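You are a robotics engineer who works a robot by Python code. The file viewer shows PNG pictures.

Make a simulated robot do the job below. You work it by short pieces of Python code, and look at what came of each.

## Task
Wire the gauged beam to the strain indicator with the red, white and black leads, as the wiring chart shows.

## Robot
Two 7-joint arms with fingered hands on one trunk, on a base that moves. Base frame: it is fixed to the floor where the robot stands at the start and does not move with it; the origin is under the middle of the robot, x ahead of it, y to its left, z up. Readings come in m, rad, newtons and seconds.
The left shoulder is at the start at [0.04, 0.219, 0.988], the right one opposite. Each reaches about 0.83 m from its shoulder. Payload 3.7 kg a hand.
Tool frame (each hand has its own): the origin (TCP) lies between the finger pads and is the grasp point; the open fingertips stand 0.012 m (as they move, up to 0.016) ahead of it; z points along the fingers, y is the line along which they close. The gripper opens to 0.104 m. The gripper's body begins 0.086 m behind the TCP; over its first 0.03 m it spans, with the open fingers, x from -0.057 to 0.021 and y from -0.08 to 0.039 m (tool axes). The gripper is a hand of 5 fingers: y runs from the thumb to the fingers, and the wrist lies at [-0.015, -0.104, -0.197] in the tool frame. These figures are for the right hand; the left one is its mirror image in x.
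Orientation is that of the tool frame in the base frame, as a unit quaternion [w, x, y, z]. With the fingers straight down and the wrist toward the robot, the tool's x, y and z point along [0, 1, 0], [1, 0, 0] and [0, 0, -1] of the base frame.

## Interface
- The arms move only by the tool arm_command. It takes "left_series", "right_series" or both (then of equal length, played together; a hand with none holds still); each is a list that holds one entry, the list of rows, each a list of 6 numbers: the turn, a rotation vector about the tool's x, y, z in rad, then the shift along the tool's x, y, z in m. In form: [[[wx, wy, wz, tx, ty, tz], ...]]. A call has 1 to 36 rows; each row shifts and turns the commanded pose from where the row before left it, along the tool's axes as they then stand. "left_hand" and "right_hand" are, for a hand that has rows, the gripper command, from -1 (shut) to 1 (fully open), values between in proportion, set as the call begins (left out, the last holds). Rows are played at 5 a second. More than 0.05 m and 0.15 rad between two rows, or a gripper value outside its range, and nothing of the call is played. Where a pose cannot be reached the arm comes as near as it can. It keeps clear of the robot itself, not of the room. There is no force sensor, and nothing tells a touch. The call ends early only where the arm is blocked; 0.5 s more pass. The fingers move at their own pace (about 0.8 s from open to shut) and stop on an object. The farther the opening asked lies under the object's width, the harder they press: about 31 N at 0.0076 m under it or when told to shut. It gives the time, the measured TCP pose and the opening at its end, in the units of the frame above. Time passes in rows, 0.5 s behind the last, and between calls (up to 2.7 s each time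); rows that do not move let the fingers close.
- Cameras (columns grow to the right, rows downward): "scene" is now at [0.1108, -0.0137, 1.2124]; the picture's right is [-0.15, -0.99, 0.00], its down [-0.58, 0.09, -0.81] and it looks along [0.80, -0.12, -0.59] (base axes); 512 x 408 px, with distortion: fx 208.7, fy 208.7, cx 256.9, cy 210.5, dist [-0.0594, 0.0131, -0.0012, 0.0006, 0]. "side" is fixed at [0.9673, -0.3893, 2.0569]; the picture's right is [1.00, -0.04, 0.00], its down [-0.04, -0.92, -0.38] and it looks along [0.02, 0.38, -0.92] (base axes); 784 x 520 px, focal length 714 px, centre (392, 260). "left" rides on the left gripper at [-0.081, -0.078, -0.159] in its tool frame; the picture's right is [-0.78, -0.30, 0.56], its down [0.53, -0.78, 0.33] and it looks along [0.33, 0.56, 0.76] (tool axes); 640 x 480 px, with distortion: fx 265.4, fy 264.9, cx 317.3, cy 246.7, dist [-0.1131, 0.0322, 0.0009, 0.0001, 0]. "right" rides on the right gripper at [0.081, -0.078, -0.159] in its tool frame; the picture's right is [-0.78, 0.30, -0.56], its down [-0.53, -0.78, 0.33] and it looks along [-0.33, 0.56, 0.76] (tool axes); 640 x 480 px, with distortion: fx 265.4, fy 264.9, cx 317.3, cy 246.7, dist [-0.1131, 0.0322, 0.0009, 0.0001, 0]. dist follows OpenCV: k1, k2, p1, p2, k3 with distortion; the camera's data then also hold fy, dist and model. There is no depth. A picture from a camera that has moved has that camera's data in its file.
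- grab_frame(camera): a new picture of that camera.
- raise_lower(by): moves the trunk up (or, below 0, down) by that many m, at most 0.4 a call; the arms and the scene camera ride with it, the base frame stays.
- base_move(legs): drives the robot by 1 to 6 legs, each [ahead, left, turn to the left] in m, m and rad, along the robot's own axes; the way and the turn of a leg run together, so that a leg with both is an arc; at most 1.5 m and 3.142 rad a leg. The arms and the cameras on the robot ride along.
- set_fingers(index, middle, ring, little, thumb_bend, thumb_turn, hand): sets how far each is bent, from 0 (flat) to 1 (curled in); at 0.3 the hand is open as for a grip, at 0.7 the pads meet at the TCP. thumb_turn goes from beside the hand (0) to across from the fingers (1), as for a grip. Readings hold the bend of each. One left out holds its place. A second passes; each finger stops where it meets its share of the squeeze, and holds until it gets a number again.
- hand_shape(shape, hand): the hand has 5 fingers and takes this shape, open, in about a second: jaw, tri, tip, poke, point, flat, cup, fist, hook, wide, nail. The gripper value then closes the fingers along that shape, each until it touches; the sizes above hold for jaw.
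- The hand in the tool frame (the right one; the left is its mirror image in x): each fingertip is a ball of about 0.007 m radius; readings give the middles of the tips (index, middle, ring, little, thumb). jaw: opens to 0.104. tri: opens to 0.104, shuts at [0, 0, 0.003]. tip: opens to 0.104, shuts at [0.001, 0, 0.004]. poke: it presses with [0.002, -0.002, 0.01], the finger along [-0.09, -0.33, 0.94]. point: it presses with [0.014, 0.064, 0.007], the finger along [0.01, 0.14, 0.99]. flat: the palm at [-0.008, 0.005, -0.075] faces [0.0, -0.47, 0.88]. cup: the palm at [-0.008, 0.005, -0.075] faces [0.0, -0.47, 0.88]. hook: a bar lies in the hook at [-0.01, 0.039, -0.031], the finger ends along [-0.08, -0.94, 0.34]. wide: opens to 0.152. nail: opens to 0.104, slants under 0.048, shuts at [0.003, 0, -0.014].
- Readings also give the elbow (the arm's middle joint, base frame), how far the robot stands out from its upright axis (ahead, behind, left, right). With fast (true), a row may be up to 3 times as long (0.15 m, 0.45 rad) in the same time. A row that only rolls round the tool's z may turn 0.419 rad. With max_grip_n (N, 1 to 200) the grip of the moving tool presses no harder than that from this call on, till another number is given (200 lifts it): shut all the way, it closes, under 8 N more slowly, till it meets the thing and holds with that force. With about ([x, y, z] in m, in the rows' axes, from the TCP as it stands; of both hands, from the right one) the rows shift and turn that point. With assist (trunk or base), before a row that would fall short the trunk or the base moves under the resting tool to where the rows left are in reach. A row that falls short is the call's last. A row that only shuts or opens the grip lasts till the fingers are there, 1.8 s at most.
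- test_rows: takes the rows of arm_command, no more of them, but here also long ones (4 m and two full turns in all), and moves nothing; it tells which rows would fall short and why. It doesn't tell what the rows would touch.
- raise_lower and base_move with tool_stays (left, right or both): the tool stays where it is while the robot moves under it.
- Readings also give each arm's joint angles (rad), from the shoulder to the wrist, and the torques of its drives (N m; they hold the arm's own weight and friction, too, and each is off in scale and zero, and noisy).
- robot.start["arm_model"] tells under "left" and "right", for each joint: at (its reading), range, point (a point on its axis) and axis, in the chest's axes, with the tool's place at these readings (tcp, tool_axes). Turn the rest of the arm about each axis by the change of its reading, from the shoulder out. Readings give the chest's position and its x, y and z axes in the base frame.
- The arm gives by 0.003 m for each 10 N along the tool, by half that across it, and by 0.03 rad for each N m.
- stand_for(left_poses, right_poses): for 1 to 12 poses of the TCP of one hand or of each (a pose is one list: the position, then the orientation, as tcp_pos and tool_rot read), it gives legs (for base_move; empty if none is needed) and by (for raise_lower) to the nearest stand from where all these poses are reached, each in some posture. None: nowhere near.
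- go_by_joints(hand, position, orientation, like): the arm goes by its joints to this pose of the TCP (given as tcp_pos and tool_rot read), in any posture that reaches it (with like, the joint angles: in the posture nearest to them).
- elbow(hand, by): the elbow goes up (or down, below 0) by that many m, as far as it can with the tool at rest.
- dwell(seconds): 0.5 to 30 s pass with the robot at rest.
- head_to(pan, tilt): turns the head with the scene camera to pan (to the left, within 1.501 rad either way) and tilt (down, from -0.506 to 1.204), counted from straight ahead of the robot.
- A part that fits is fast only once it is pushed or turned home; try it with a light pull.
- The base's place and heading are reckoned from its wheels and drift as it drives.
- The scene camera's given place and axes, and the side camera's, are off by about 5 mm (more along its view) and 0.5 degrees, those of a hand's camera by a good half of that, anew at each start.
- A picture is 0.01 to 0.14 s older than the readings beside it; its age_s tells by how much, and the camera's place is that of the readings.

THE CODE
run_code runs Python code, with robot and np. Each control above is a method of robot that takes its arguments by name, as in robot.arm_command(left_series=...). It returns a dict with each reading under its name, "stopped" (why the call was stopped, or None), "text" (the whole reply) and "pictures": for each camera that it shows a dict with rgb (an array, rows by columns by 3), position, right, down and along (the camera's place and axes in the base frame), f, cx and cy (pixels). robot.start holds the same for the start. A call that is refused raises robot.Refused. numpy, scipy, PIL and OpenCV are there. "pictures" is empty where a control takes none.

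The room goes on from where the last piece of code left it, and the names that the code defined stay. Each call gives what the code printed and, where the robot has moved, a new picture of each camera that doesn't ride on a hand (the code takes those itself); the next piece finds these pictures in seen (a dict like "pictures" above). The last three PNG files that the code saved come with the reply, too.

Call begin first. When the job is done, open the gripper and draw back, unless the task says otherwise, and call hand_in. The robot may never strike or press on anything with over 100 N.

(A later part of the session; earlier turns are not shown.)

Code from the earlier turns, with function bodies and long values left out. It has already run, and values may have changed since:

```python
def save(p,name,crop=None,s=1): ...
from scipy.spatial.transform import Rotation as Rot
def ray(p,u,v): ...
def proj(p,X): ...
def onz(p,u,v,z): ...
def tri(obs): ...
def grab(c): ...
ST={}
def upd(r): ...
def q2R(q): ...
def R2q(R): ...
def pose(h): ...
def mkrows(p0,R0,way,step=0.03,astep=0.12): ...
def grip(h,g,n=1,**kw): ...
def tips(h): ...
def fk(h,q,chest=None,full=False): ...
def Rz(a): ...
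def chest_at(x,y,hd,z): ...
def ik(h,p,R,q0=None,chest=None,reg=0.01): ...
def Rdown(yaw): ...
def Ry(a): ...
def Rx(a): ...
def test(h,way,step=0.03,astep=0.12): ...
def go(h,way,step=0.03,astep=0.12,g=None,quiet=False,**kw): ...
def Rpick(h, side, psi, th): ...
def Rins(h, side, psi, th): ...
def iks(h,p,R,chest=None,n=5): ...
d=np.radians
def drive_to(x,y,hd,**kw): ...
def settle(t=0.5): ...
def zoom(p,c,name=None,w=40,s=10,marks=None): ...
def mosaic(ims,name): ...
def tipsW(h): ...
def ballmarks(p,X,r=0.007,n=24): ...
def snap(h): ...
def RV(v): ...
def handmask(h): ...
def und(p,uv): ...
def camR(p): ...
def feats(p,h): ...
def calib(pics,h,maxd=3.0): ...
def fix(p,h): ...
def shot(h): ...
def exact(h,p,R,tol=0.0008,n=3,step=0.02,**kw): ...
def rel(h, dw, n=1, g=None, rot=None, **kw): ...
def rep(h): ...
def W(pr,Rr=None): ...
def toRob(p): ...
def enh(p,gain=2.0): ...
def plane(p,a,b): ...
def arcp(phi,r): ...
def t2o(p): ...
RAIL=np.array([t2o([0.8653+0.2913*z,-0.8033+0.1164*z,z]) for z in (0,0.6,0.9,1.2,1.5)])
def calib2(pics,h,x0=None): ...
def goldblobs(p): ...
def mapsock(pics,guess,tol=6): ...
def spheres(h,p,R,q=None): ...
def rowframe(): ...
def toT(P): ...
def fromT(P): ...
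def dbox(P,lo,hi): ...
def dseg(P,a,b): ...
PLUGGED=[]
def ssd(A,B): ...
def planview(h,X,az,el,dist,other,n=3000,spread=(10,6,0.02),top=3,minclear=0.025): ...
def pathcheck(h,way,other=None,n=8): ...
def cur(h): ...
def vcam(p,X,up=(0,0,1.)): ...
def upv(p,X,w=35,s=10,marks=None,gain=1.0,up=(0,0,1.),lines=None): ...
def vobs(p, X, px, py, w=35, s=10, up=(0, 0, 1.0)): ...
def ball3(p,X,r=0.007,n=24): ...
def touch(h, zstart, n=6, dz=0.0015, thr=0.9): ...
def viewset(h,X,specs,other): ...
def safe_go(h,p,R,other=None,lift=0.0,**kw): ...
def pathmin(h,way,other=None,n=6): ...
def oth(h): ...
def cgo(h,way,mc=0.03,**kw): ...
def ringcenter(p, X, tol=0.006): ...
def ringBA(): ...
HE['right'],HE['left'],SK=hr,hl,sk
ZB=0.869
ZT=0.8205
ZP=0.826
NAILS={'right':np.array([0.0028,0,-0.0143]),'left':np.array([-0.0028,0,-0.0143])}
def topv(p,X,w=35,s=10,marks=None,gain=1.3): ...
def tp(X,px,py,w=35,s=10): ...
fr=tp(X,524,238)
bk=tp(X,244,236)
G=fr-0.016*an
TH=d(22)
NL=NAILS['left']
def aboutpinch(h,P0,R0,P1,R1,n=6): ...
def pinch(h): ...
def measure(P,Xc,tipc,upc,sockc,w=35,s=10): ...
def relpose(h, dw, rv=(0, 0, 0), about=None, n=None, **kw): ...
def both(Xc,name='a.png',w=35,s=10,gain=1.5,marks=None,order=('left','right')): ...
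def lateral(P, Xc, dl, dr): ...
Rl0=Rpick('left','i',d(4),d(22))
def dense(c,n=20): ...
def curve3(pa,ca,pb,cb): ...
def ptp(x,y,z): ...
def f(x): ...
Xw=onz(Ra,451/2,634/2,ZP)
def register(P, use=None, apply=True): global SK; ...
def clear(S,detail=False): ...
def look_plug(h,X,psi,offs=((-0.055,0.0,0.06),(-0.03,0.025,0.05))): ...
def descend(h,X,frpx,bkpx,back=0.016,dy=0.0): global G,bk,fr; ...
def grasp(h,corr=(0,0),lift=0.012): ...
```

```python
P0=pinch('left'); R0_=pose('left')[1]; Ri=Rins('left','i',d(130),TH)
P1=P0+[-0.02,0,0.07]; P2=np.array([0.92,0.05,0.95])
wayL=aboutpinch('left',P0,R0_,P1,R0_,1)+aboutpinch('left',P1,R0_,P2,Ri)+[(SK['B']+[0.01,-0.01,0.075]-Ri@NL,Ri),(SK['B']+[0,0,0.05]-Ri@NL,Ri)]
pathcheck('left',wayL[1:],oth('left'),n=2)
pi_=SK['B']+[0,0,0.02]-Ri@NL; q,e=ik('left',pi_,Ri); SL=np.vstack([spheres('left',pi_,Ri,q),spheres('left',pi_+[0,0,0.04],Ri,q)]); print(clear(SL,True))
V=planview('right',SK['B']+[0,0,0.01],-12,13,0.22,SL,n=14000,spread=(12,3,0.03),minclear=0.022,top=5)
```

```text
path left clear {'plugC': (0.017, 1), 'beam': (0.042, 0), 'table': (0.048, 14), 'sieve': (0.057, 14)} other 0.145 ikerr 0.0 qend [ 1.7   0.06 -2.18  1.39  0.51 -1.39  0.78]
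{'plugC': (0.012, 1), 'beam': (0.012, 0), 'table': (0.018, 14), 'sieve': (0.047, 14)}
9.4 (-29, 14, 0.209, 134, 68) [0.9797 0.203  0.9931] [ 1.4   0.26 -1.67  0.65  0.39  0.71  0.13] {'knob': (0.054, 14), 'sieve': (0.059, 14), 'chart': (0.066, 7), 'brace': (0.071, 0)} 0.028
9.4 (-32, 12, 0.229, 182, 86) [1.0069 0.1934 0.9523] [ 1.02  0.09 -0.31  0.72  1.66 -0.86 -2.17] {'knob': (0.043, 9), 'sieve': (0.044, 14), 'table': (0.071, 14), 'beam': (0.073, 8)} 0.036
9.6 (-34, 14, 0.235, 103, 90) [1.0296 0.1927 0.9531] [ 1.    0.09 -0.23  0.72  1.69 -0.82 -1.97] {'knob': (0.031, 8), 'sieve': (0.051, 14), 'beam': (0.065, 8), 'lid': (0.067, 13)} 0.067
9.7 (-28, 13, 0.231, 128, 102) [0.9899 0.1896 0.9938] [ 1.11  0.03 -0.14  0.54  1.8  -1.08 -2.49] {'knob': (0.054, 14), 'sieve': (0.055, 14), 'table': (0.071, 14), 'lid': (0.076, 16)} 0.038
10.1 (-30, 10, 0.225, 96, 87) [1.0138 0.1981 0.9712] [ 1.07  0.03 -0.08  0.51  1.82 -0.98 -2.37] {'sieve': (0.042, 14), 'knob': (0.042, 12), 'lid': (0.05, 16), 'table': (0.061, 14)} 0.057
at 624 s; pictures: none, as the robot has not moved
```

```python
go('left',wayL[:1],step=0.012,quiet=True); go('left',wayL[1:-1],step=0.015,astep=0.08); rep('left')
pv,Rv=V[3]
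print(cgo('right',[(np.array([1.12,0.08,1.05]),Rot.from_matrix([pose('right')[1],Rv]).mean().as_matrix()),(pv+[0.03,-0.03,0.03],Rv),(pv,Rv)],mc=0.03),clear(cur('right'),True),ssd(cur('left'),cur('right')))
settle(); Xc=SK['B']+[0,0,0.04]
P=both(Xc,w=50,s=7); save(P[0],'l.png',s=1.5); save(P[1],'r.png',s=1.5)
```

```text
left at [0.8628 0.1268 0.9401] err [-0.0005 -0.0007 -0.0014] 0.006 q [1.522, 0.155, -1.812, 1.433, 0.293, -1.541, 0.497] elbow [0.6112, -0.0867, 1.1075]
[0.8628 0.1268 0.9401] idx [0.8787 0.123  0.9412] thb [0.8628 0.1069 0.9438] w 0.0072 tq [19.53, -0.33, 6.53, -1.04, -1.21, -0.24, 0.18]
right at [0.989  0.1899 0.9921] err [-0.0009  0.0003 -0.0017] 0.006 q [1.094, 0.079, -0.291, 0.597, 1.937, -1.026, -2.471] elbow [1.0673, -0.2672, 0.9994]
True {'sieve': (0.054, 14), 'knob': (0.055, 14), 'table': (0.07, 14), 'lid': (0.075, 13)} 0.02659635836486777
at 637 s; pictures: scene, side, a.png, l.png, r.png
```

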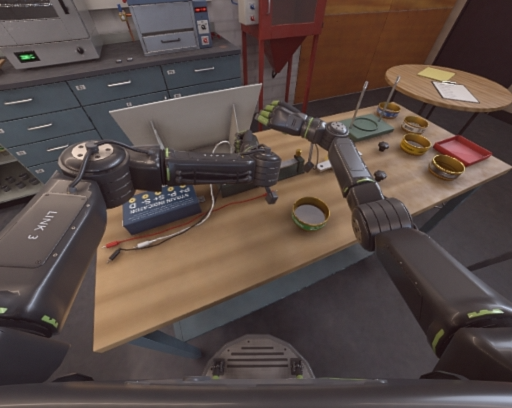

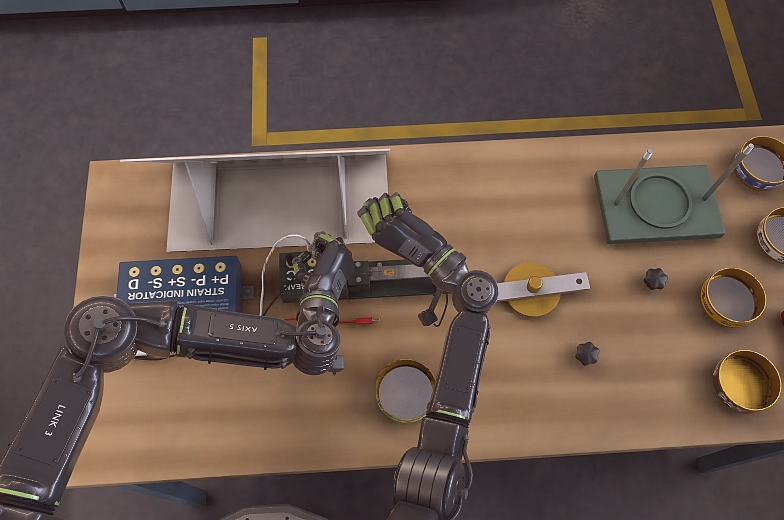

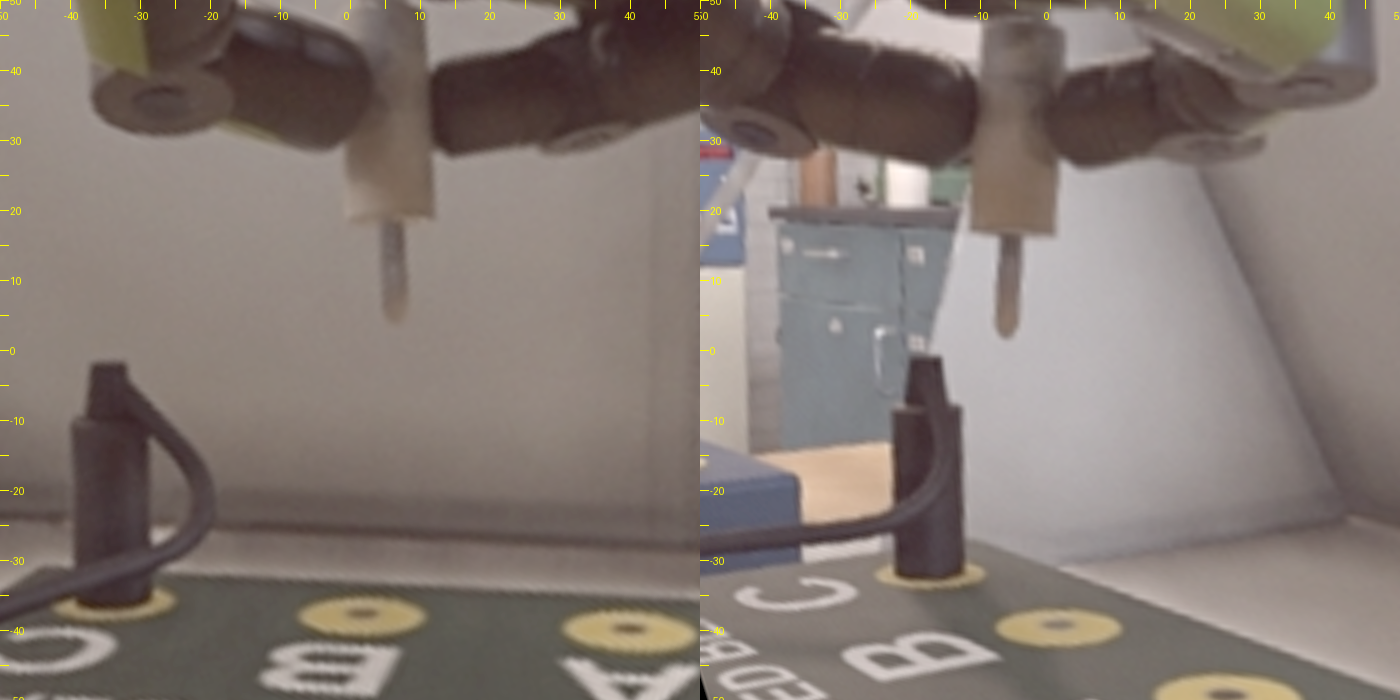

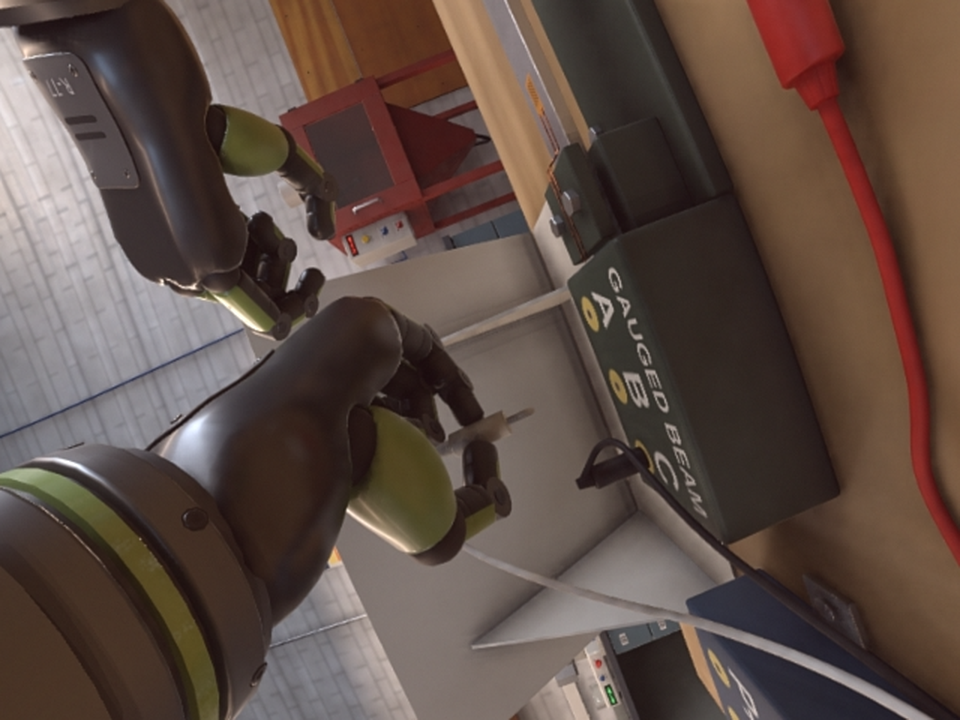

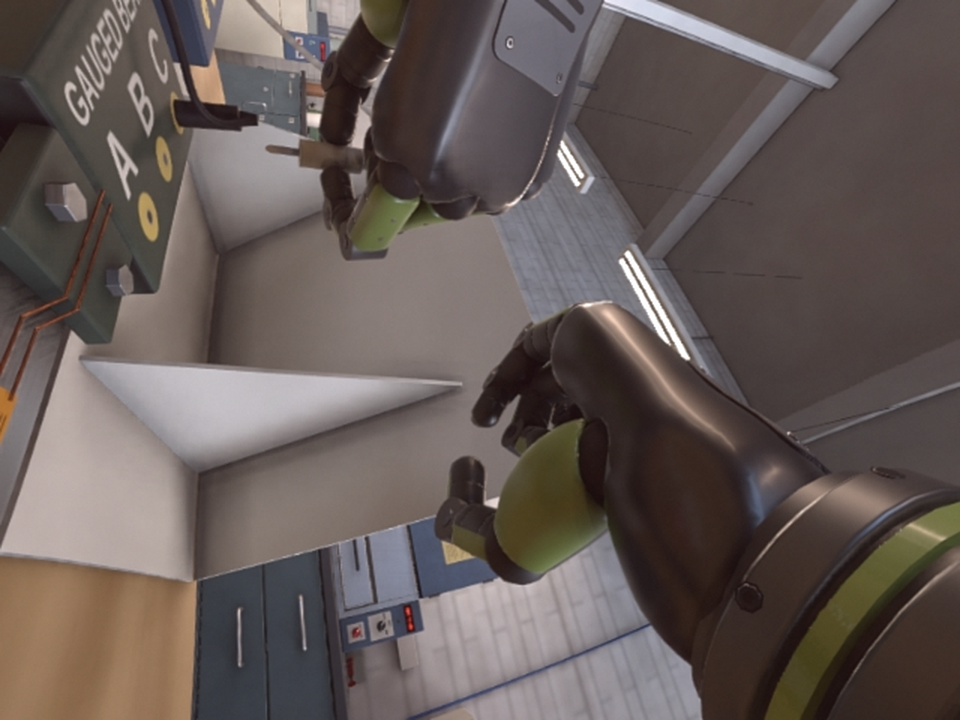

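```python
def align(h,P,Xc,tipc,upc,sockc,w,s,dz=0.005,frac=1.0):
    T,ax,S=measure(P,Xc,tipc,upc,sockc,w,s); rv=np.cross(ax,[0,0,1.])*frac; Q=RV(rv); p,R=pose(h)
    pe=S+[0,0,-0.009]+Q@(p-T); print('at depth 9mm',clear(spheres(h,pe,Q@R),True),'theta',np.degrees(np.arcsin(-(Q@R)[2,2])))
    dv=S+[0,0,dz]-T
    return T,rv,dv
T,rv,dv=align('left',P,Xc,[(395,322),(307,339)],[(386.5,40),(322.5,40)],[(362,616),(358,627)],50,7); print(rv,dv)
```

```text
tip [0.8723 0.1147 0.9133] [0.001, 0.001] sock [0.8643 0.127  0.8698] [0.0006, 0.0006] tip-sock mm [  8.0074 -12.2326  43.4954] axis [-0.0578  0.0903  0.9942] tilt deg 6.152041467303615
at depth 9mm {'table': (0.001, 14), 'beam': (0.013, 1), 'plugC': (0.015, 8), 'sieve': (0.044, 14)} theta 16.22977086450198
[ 0.0903  0.0578 -0.    ] [-0.008   0.0122 -0.0385]
at 637 s; pictures: none, as the robot has not moved
```

```python
relpose('left',dv*[1,1,0]+[0,0,-0.01],rv*0.7,T); rel('left',[0,0,dv[2]+0.011],n=4); settle(); rep('left')
Xc=SK['B']+[0,0,0.015]; P=both(Xc,w=25,s=14); print(clear(cur('left'),True))
```

```text
[0.8552 0.1381 0.9033] idx [0.8721 0.1324 0.905 ] thb [0.8551 0.1183 0.9062] w 0.0083 tq [19.59, 0.11, 6.07, -0.31, -1.23, -0.25, 0.25]
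{'plugC': (0.013, 8), 'table': (0.021, 14), 'beam': (0.028, 1), 'sieve': (0.046, 14)}
at 640 s; pictures: scene, side, a.png
```

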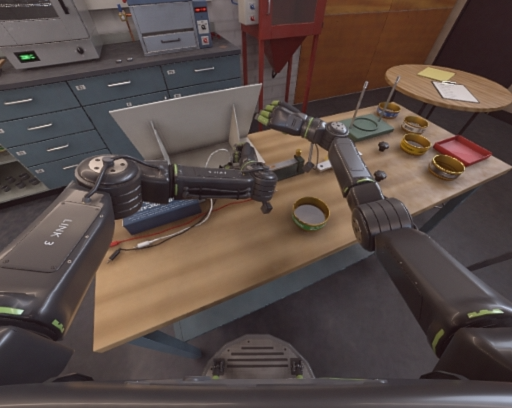

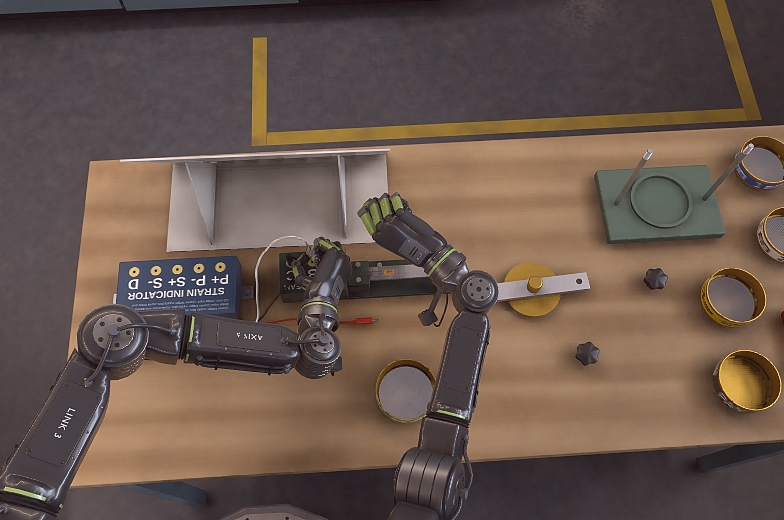

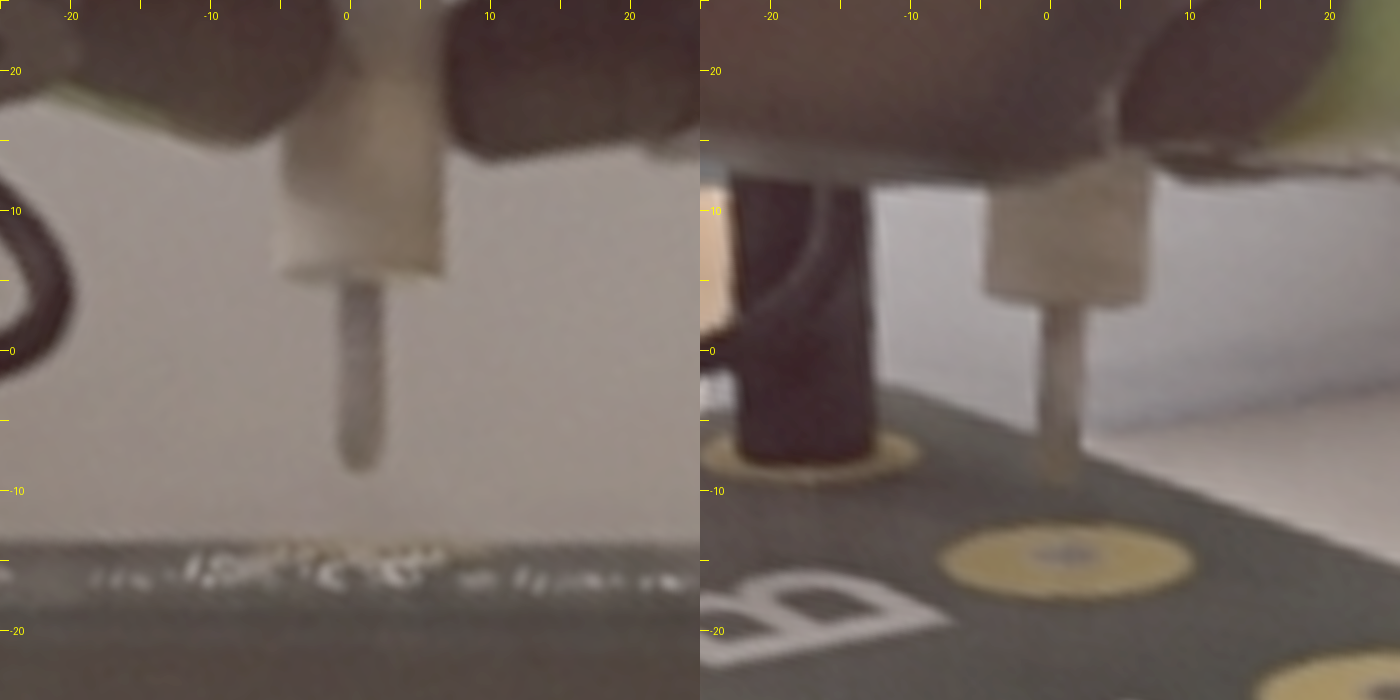

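```python
Xw2=SK['B']+(SK['C']-SK['B'])*0.5+[0,0,0.015]
upv(P[0],Xw2,w=35,s=18,gain=1.6,lines=[[SK['C'],SK['C']+[0,0,0.04]],[SK['B'],SK['B']+[0,0,0.04]]]).crop((0,250,1260,1000)).save('a.png')
```

```text
at 640 s; pictures: a.png
```

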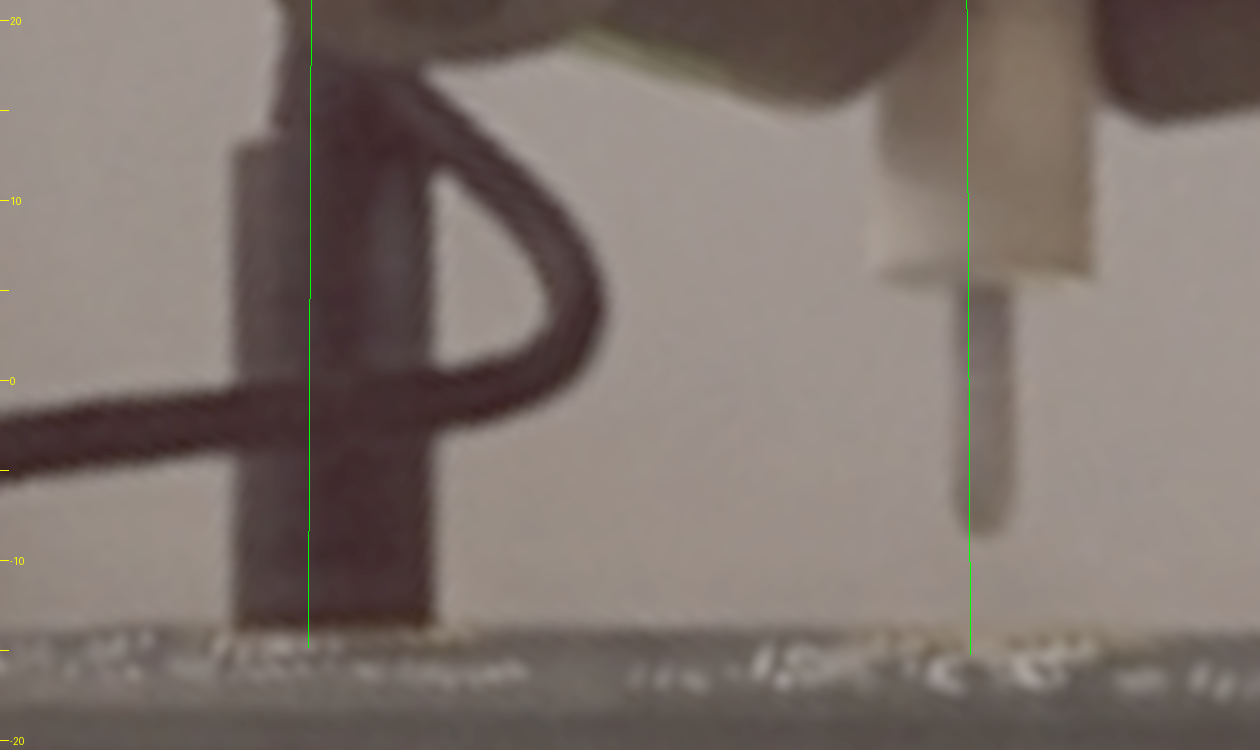

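```python
import inspect
dv=lateral(P,Xc,0.65,0.8); print(dv*1000)
rel('left',dv+[0,0,-0.002]); settle(); rep('left')
P=both(Xc,'a.png',w=35,s=10)
```

```text
[0.4987 0.6399 0.    ]
[0.8563 0.1384 0.9017] idx [0.8732 0.1327 0.9034] thb [0.8562 0.1186 0.9046] w 0.0084 tq [19.75, -0.17, 6.44, -0.83, -1.19, -0.29, 0.25]
at 641 s; pictures: scene, side, a.png
```

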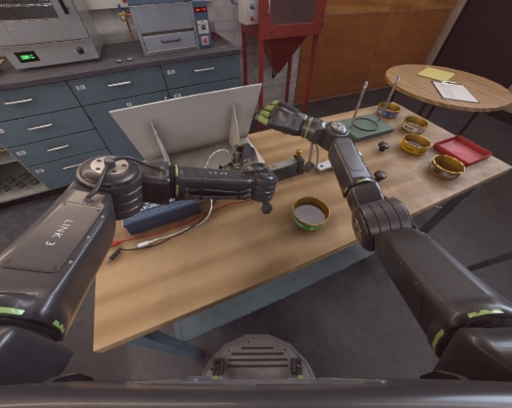

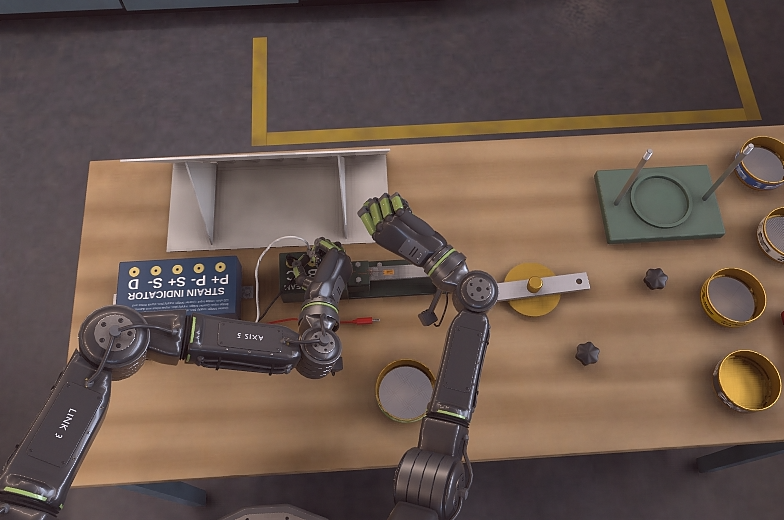

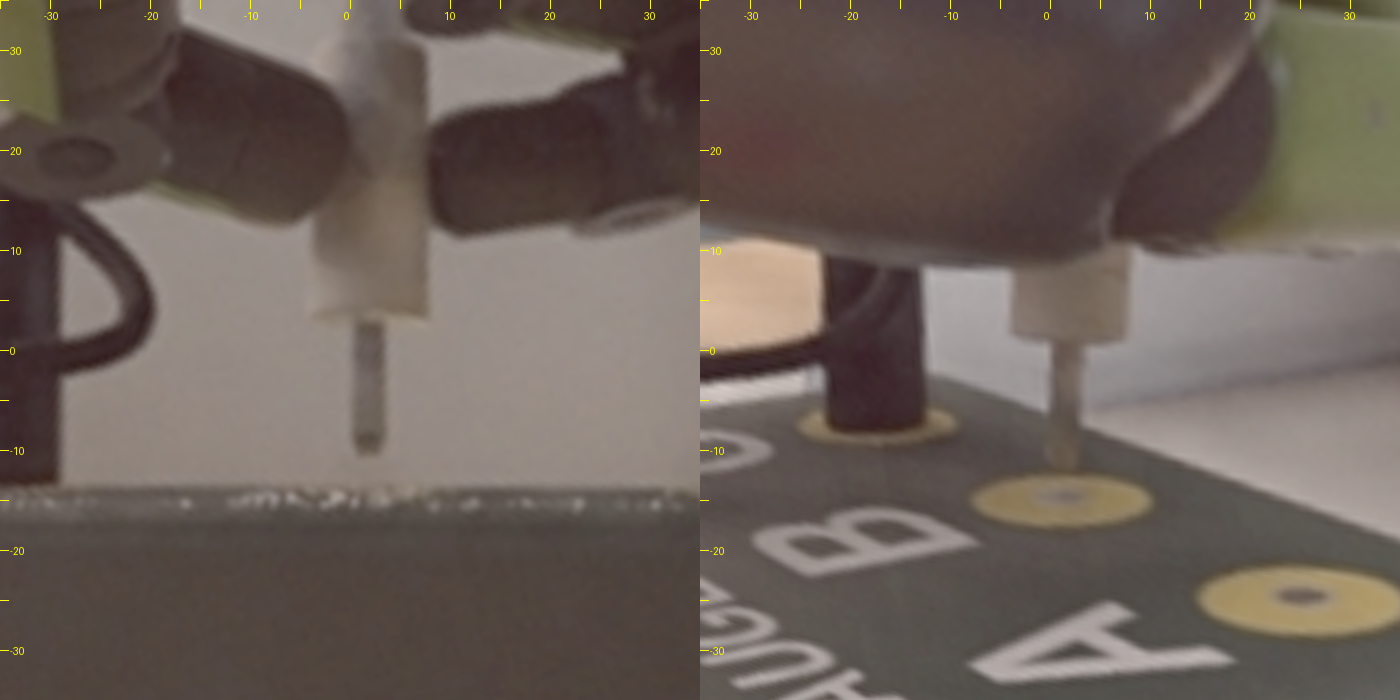

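```python
for i in range(3):
    rel('left',[0,0,-0.002]); rep('left')
    if ST['left_joint torques'][0]<17.5: break
P=both(Xc,'a.png',w=35,s=10)
```

```text
[0.8572 0.1387 0.9007] idx [0.8744 0.1349 0.9014] thb [0.8572 0.1189 0.9023] w 0.008 tq [19.65, -0.66, 6.63, -0.52, -1.21, -0.39, 0.25]
[0.8582 0.1383 0.898 ] idx [0.8747 0.1341 0.8991] thb [0.8586 0.1177 0.9   ] w 0.0073 tq [19.43, -0.55, 5.61, -0.95, -1.12, -0.28, 0.28]
[0.8561 0.1385 0.8959] idx [0.8726 0.1344 0.897 ] thb [0.8565 0.1179 0.898 ] w 0.0073 tq [18.9, -0.6, 6.01, -0.93, -1.12, -0.3, 0.27]
at 643 s; pictures: scene, side, a.png
```

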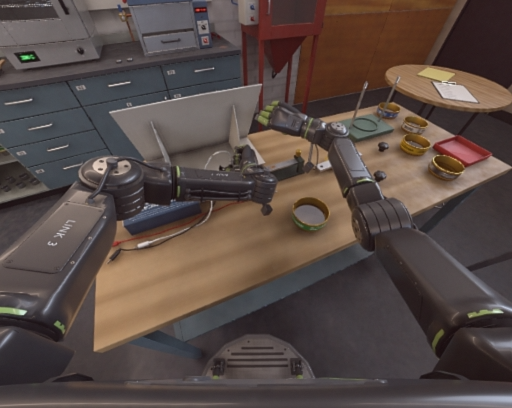

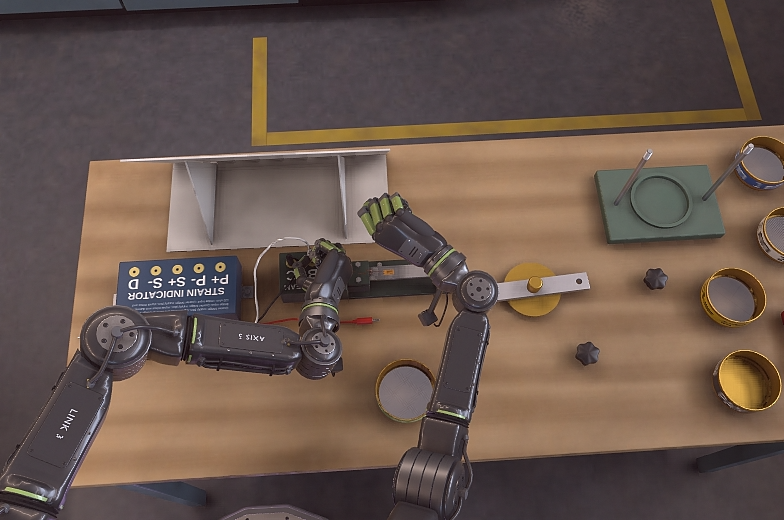

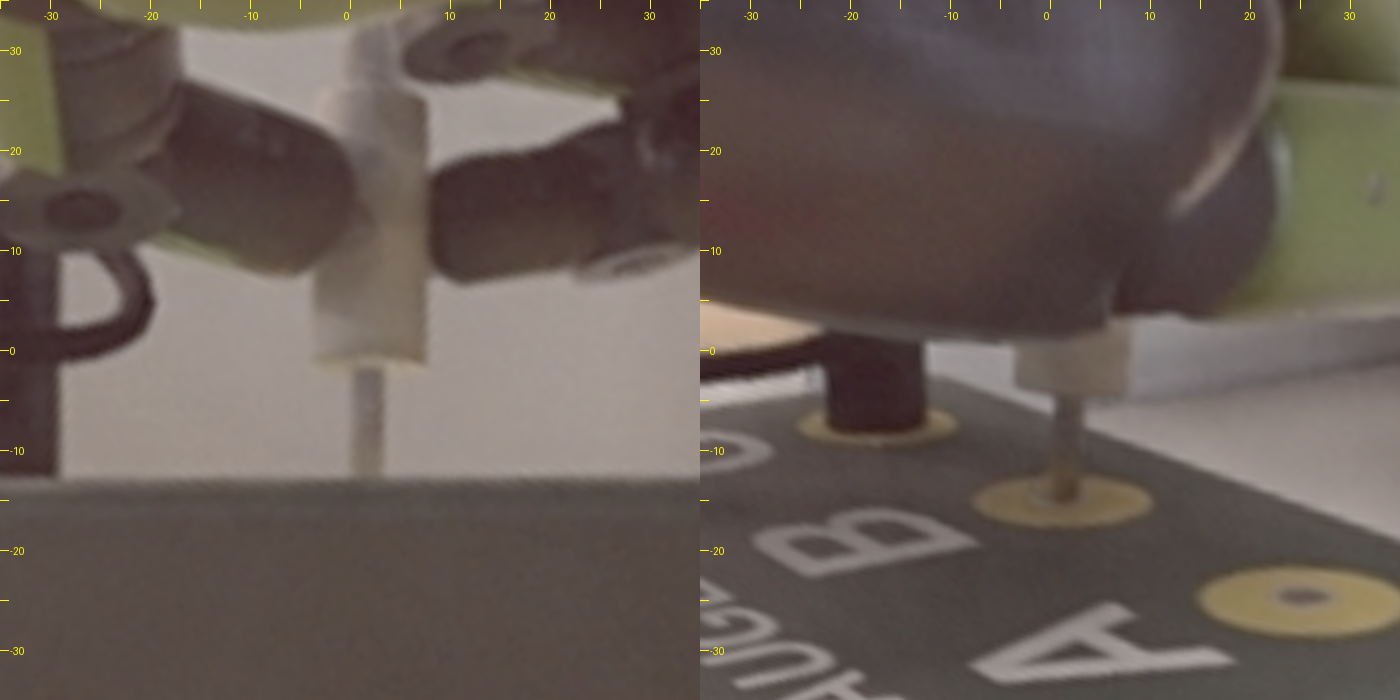

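```python
for i in range(4):
    rel('left',[0,0,-0.002]); rep('left')
    if ST['left_joint torques'][0]<15.5: break
P=both(Xc,'a.png',w=35,s=10)
p,R=pose('left'); print(clear(spheres('left',p,R),True))
```

```text
[0.8565 0.1387 0.8954] idx [0.873  0.1346 0.8965] thb [0.8569 0.1181 0.8975] w 0.0073 tq [17.76, -0.09, 5.93, -0.29, -0.91, -0.18, 0.29]
[0.8581 0.1375 0.8924] idx [0.8746 0.1334 0.8935] thb [0.8585 0.1169 0.8945] w 0.0075 tq [18.51, -0.46, 5.92, -1.26, -0.92, -0.24, 0.29]
[0.857  0.1372 0.8898] idx [0.8737 0.1322 0.89  ] thb [0.8565 0.1177 0.892 ] w 0.0077 tq [17.59, 0.42, 5.85, -0.45, -0.91, -0.21, 0.35]
[0.8575 0.1373 0.8883] idx [0.8742 0.1323 0.8885] thb [0.857  0.1178 0.8905] w 0.0077 tq [18.22, -0.76, 5.7, -1.05, -0.96, -0.2, 0.32]
{'table': (0.007, 14), 'beam': (0.013, 1), 'plugC': (0.015, 8), 'sieve': (0.043, 14)}
at 646 s; pictures: scene, side, a.png
```

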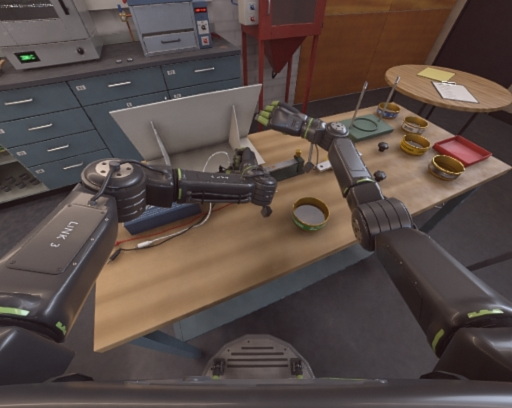

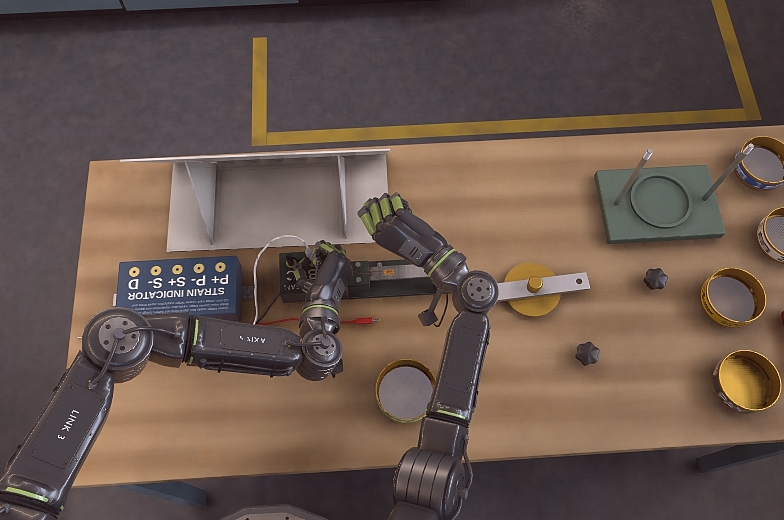

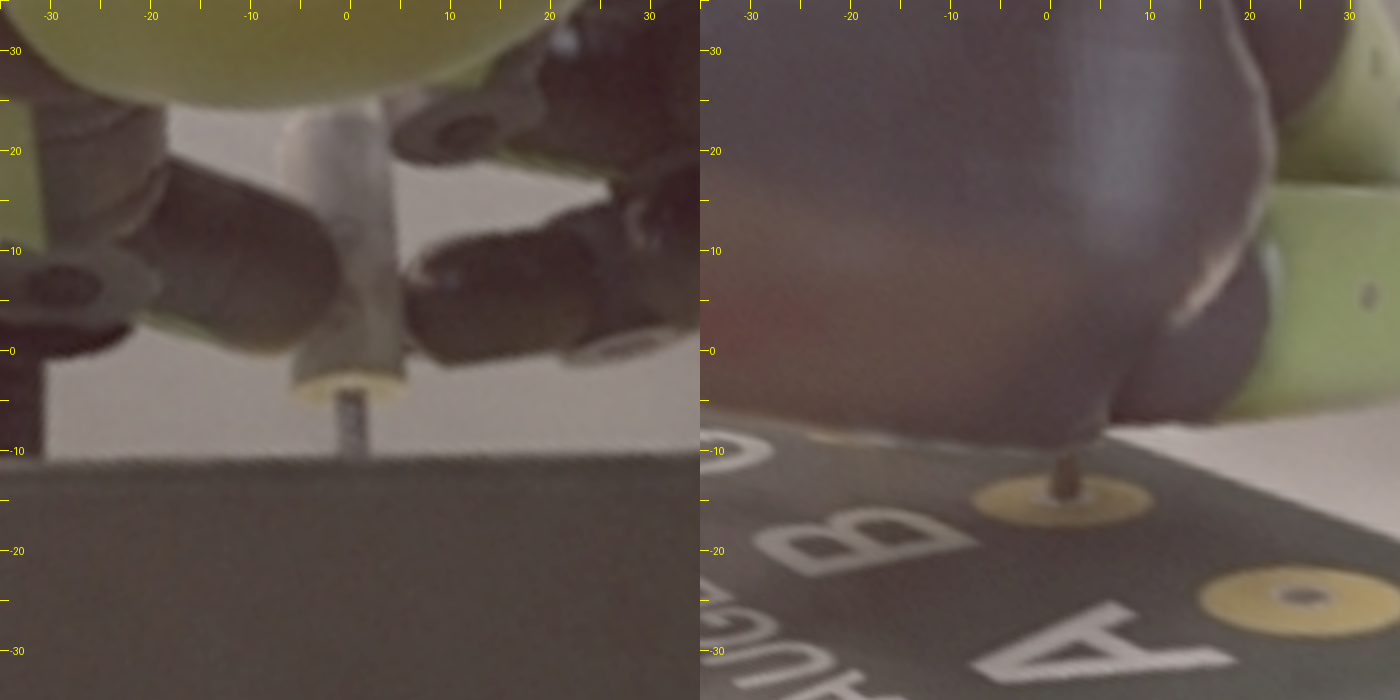

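```python
grip('left',-1,n=3,max_grip_n=10); rep('left')
A=shot('left')
for i in range(2):
    rel('left',[0,0,-0.0015]); rep('left')
P=both(Xc,'a.png',w=35,s=10)
p,R=pose('left'); print(clear(spheres('left',p,R),True))
```

```text
[0.8576 0.1374 0.8886] idx [0.8735 0.1323 0.8879] thb [0.8577 0.1168 0.8909] w 0.006 tq [17.97, -0.62, 5.49, -0.89, -0.73, -0.23, 0.34]
[0.8573 0.1383 0.8884] idx [0.8732 0.1332 0.8877] thb [0.8573 0.1183 0.8913] w 0.006 tq [17.45, -0.37, 5.43, -0.89, -0.74, -0.12, 0.26]
[0.8561 0.1382 0.888 ] idx [0.872  0.1331 0.8873] thb [0.857  0.1189 0.892 ] w 0.0059 tq [15.39, -0.77, 5.08, -0.64, -0.2, 0.09, 0.41]
{'table': (0.006, 14), 'beam': (0.012, 1), 'plugC': (0.013, 8), 'sieve': (0.044, 14)}
at 648 s; pictures: scene, side, a.png
```

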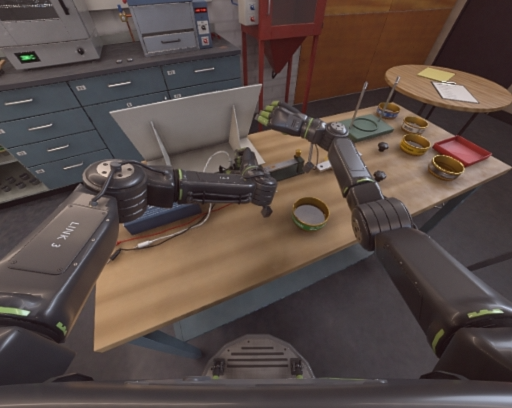

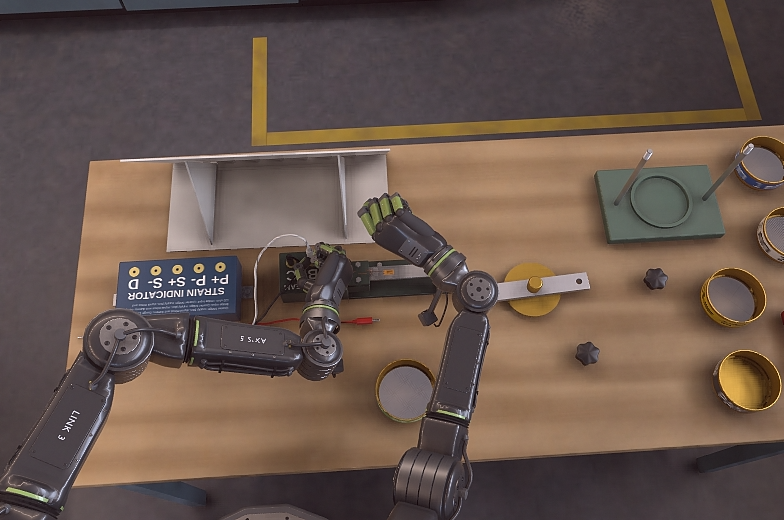

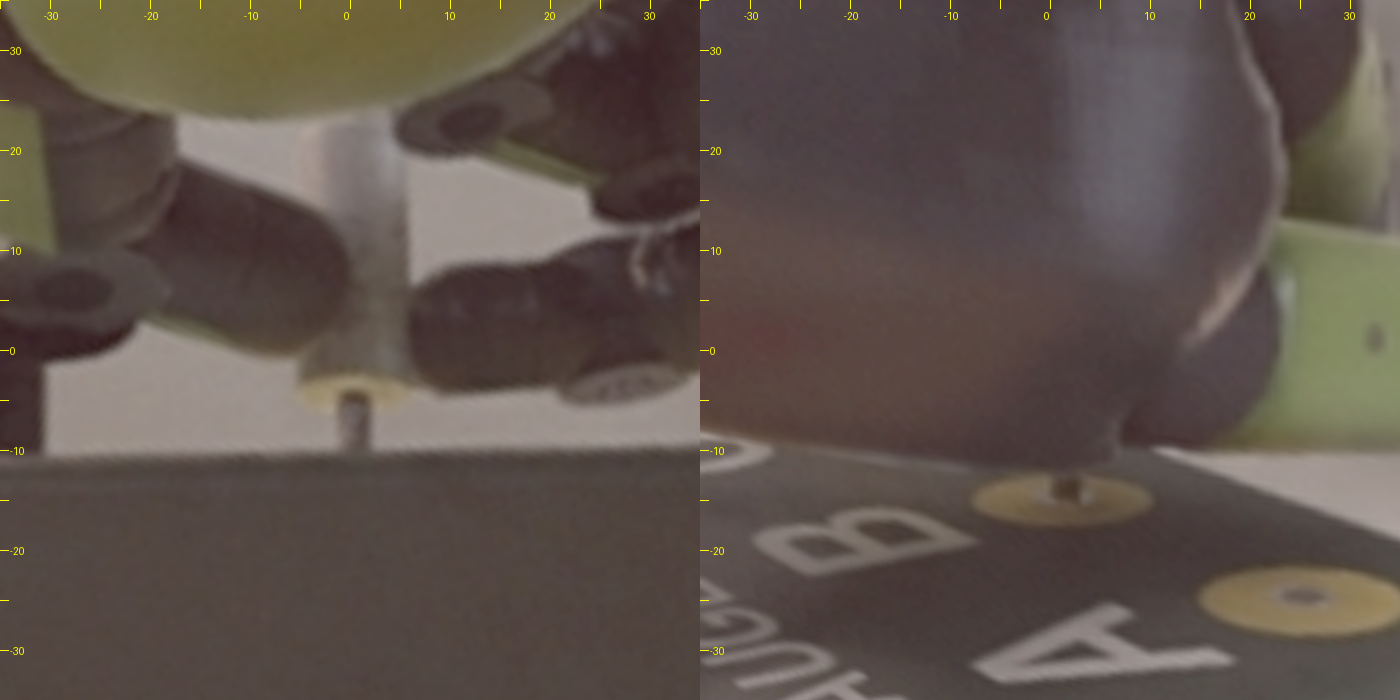

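```python
p=P[0]; C=np.array(p['position']); F=SK['B']+[0,0,0.011]; v=F-C; print('cam',C,'elev',np.degrees(np.arcsin(v[2]/np.linalg.norm(v))),'az',np.degrees(np.arctan2(v[1],v[0])))
u=np.r_[v[:2]/np.linalg.norm(v[:2]),0]
rel('left',[0,0,0.002]); rep('left')
rel('left',-0.0025*u); rep('left')
P=both(Xc,'a.png',w=25,s=14)
```

```text
cam [ 0.9114 -0.0505  0.8592] elev 6.5624570364802794 az 105.44206626375582
[0.8561 0.1379 0.8879] idx [0.8714 0.1317 0.8878] thb [0.8549 0.1184 0.8909] w 0.0053 tq [18.74, 0.44, 6.23, -0.82, -0.72, -0.27, 0.3]
[0.8584 0.1357 0.8873] idx [0.8737 0.1295 0.8872] thb [0.8582 0.1159 0.8892] w 0.0055 tq [17.54, -1.23, 6.04, 0.09, -0.69, -0.23, 0.28]
at 651 s; pictures: scene, side, a.png
```

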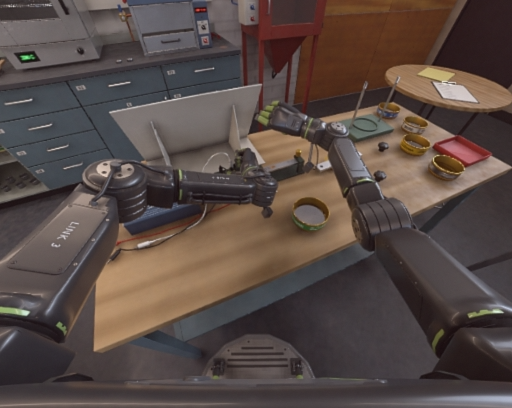

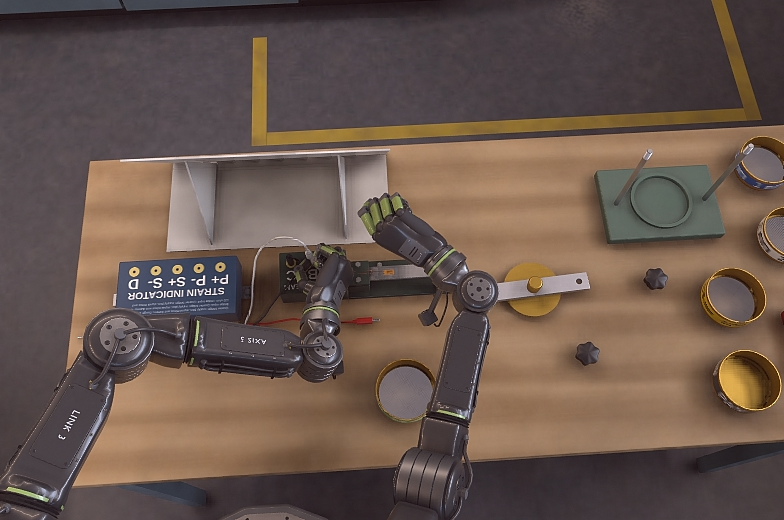

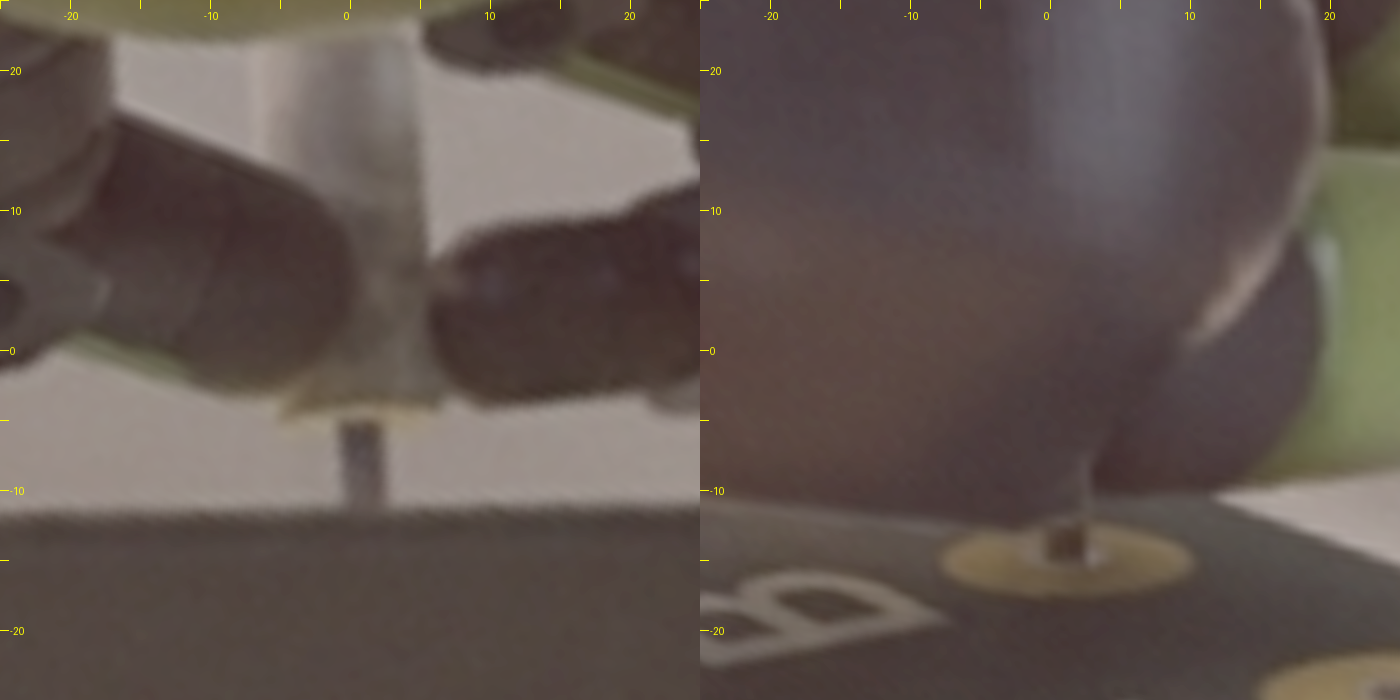

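```python
rgt=np.array([u[1],-u[0],0])
rel('left',0.001*rgt-0.0004*u); rep('left')
for i in range(2):
    rel('left',[0,0,-0.0015]); rep('left')
P=both(Xc,'a.png',w=25,s=14)
p,R=pose('left'); print(clear(spheres('left',p,R),True))
```

```text
[0.8588 0.1352 0.8869] idx [0.8741 0.1297 0.8873] thb [0.8588 0.1145 0.8877] w 0.0052 tq [18.48, -1.15, 6.34, -0.94, -1.18, -0.34, 0.25]
[0.8595 0.1349 0.8862] idx [0.8757 0.1297 0.8874] thb [0.8591 0.1148 0.8887] w 0.0057 tq [17.51, -1.04, 5.74, -1.01, -0.68, -0.16, 0.34]
[0.8586 0.1347 0.8841] idx [0.8742 0.1279 0.8846] thb [0.8586 0.1142 0.8864] w 0.0056 tq [16.85, -0.03, 5.14, -0.77, -0.62, -0.18, 0.32]
{'table': (0.002, 14), 'beam': (0.008, 1), 'plugC': (0.017, 8), 'sieve': (0.041, 14)}
at 653 s; pictures: scene, side, a.png
```

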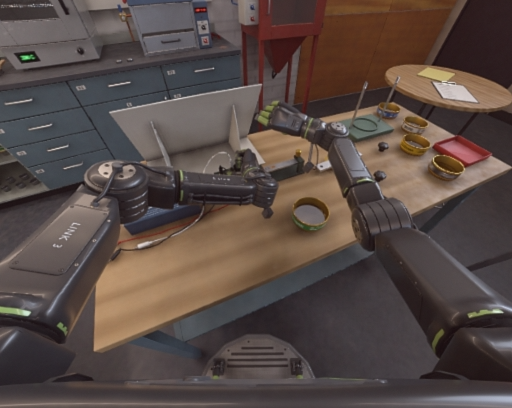

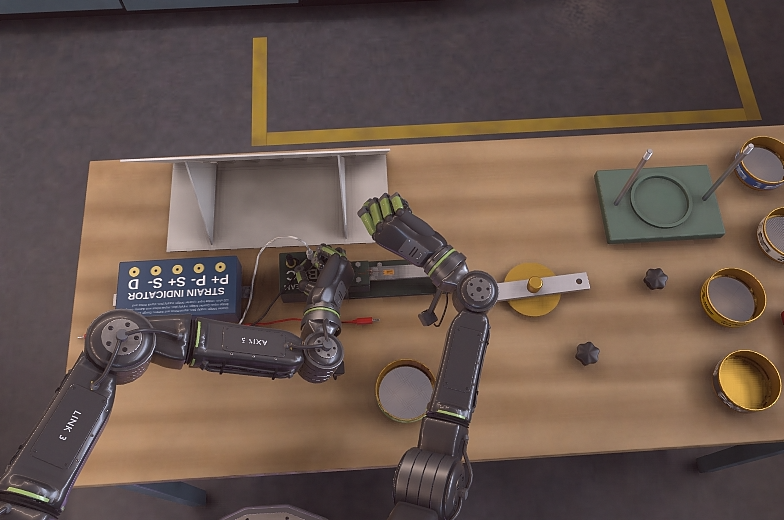

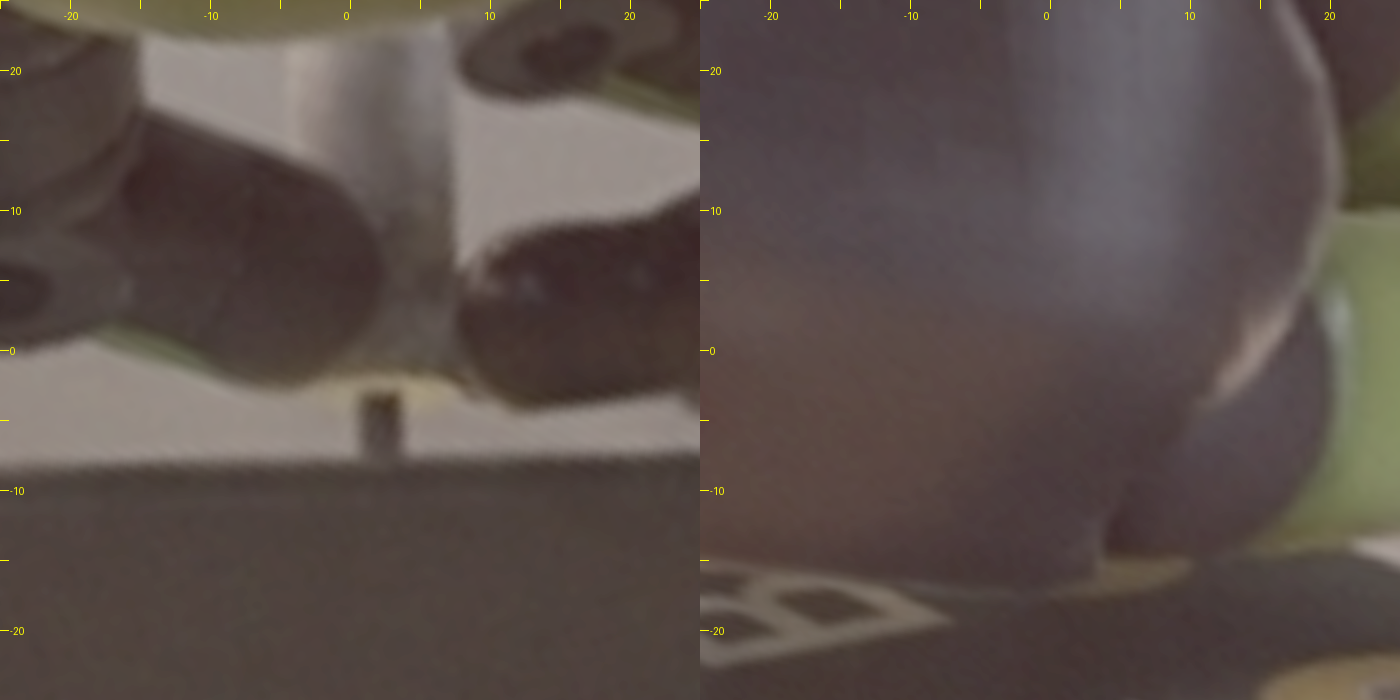

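```python
grip('left',-1,n=3,max_grip_n=1.5); rep('left')
for i in range(3):
    rel('left',[0,0,0.002]); rep('left')
P=both(Xc,'a.png',w=25,s=14)
```

```text
[0.8594 0.136  0.8839] idx [0.875  0.1292 0.8844] thb [0.8594 0.1155 0.8862] w 0.0058 tq [18.45, -0.55, 5.9, -0.75, -0.91, -0.43, 0.25]
[0.8579 0.1352 0.8865] idx [0.8722 0.13   0.8871] thb [0.858  0.1147 0.8888] w 0.0048 tq [20.97, 0.84, 6.19, -0.61, -1.46, -0.53, 0.14]
[0.8593 0.1348 0.8881] idx [0.8742 0.1301 0.8894] thb [0.8593 0.1143 0.8904] w 0.0046 tq [18.91, -1.24, 5.91, -0.8, -1.14, -0.24, 0.31]
[0.858  0.1349 0.8888] idx [0.8729 0.1302 0.8901] thb [0.8581 0.1144 0.8911] w 0.0046 tq [20.04, 0.07, 6.42, -0.27, -1.17, -0.39, 0.13]
at 657 s; pictures: scene, side, a.png
```

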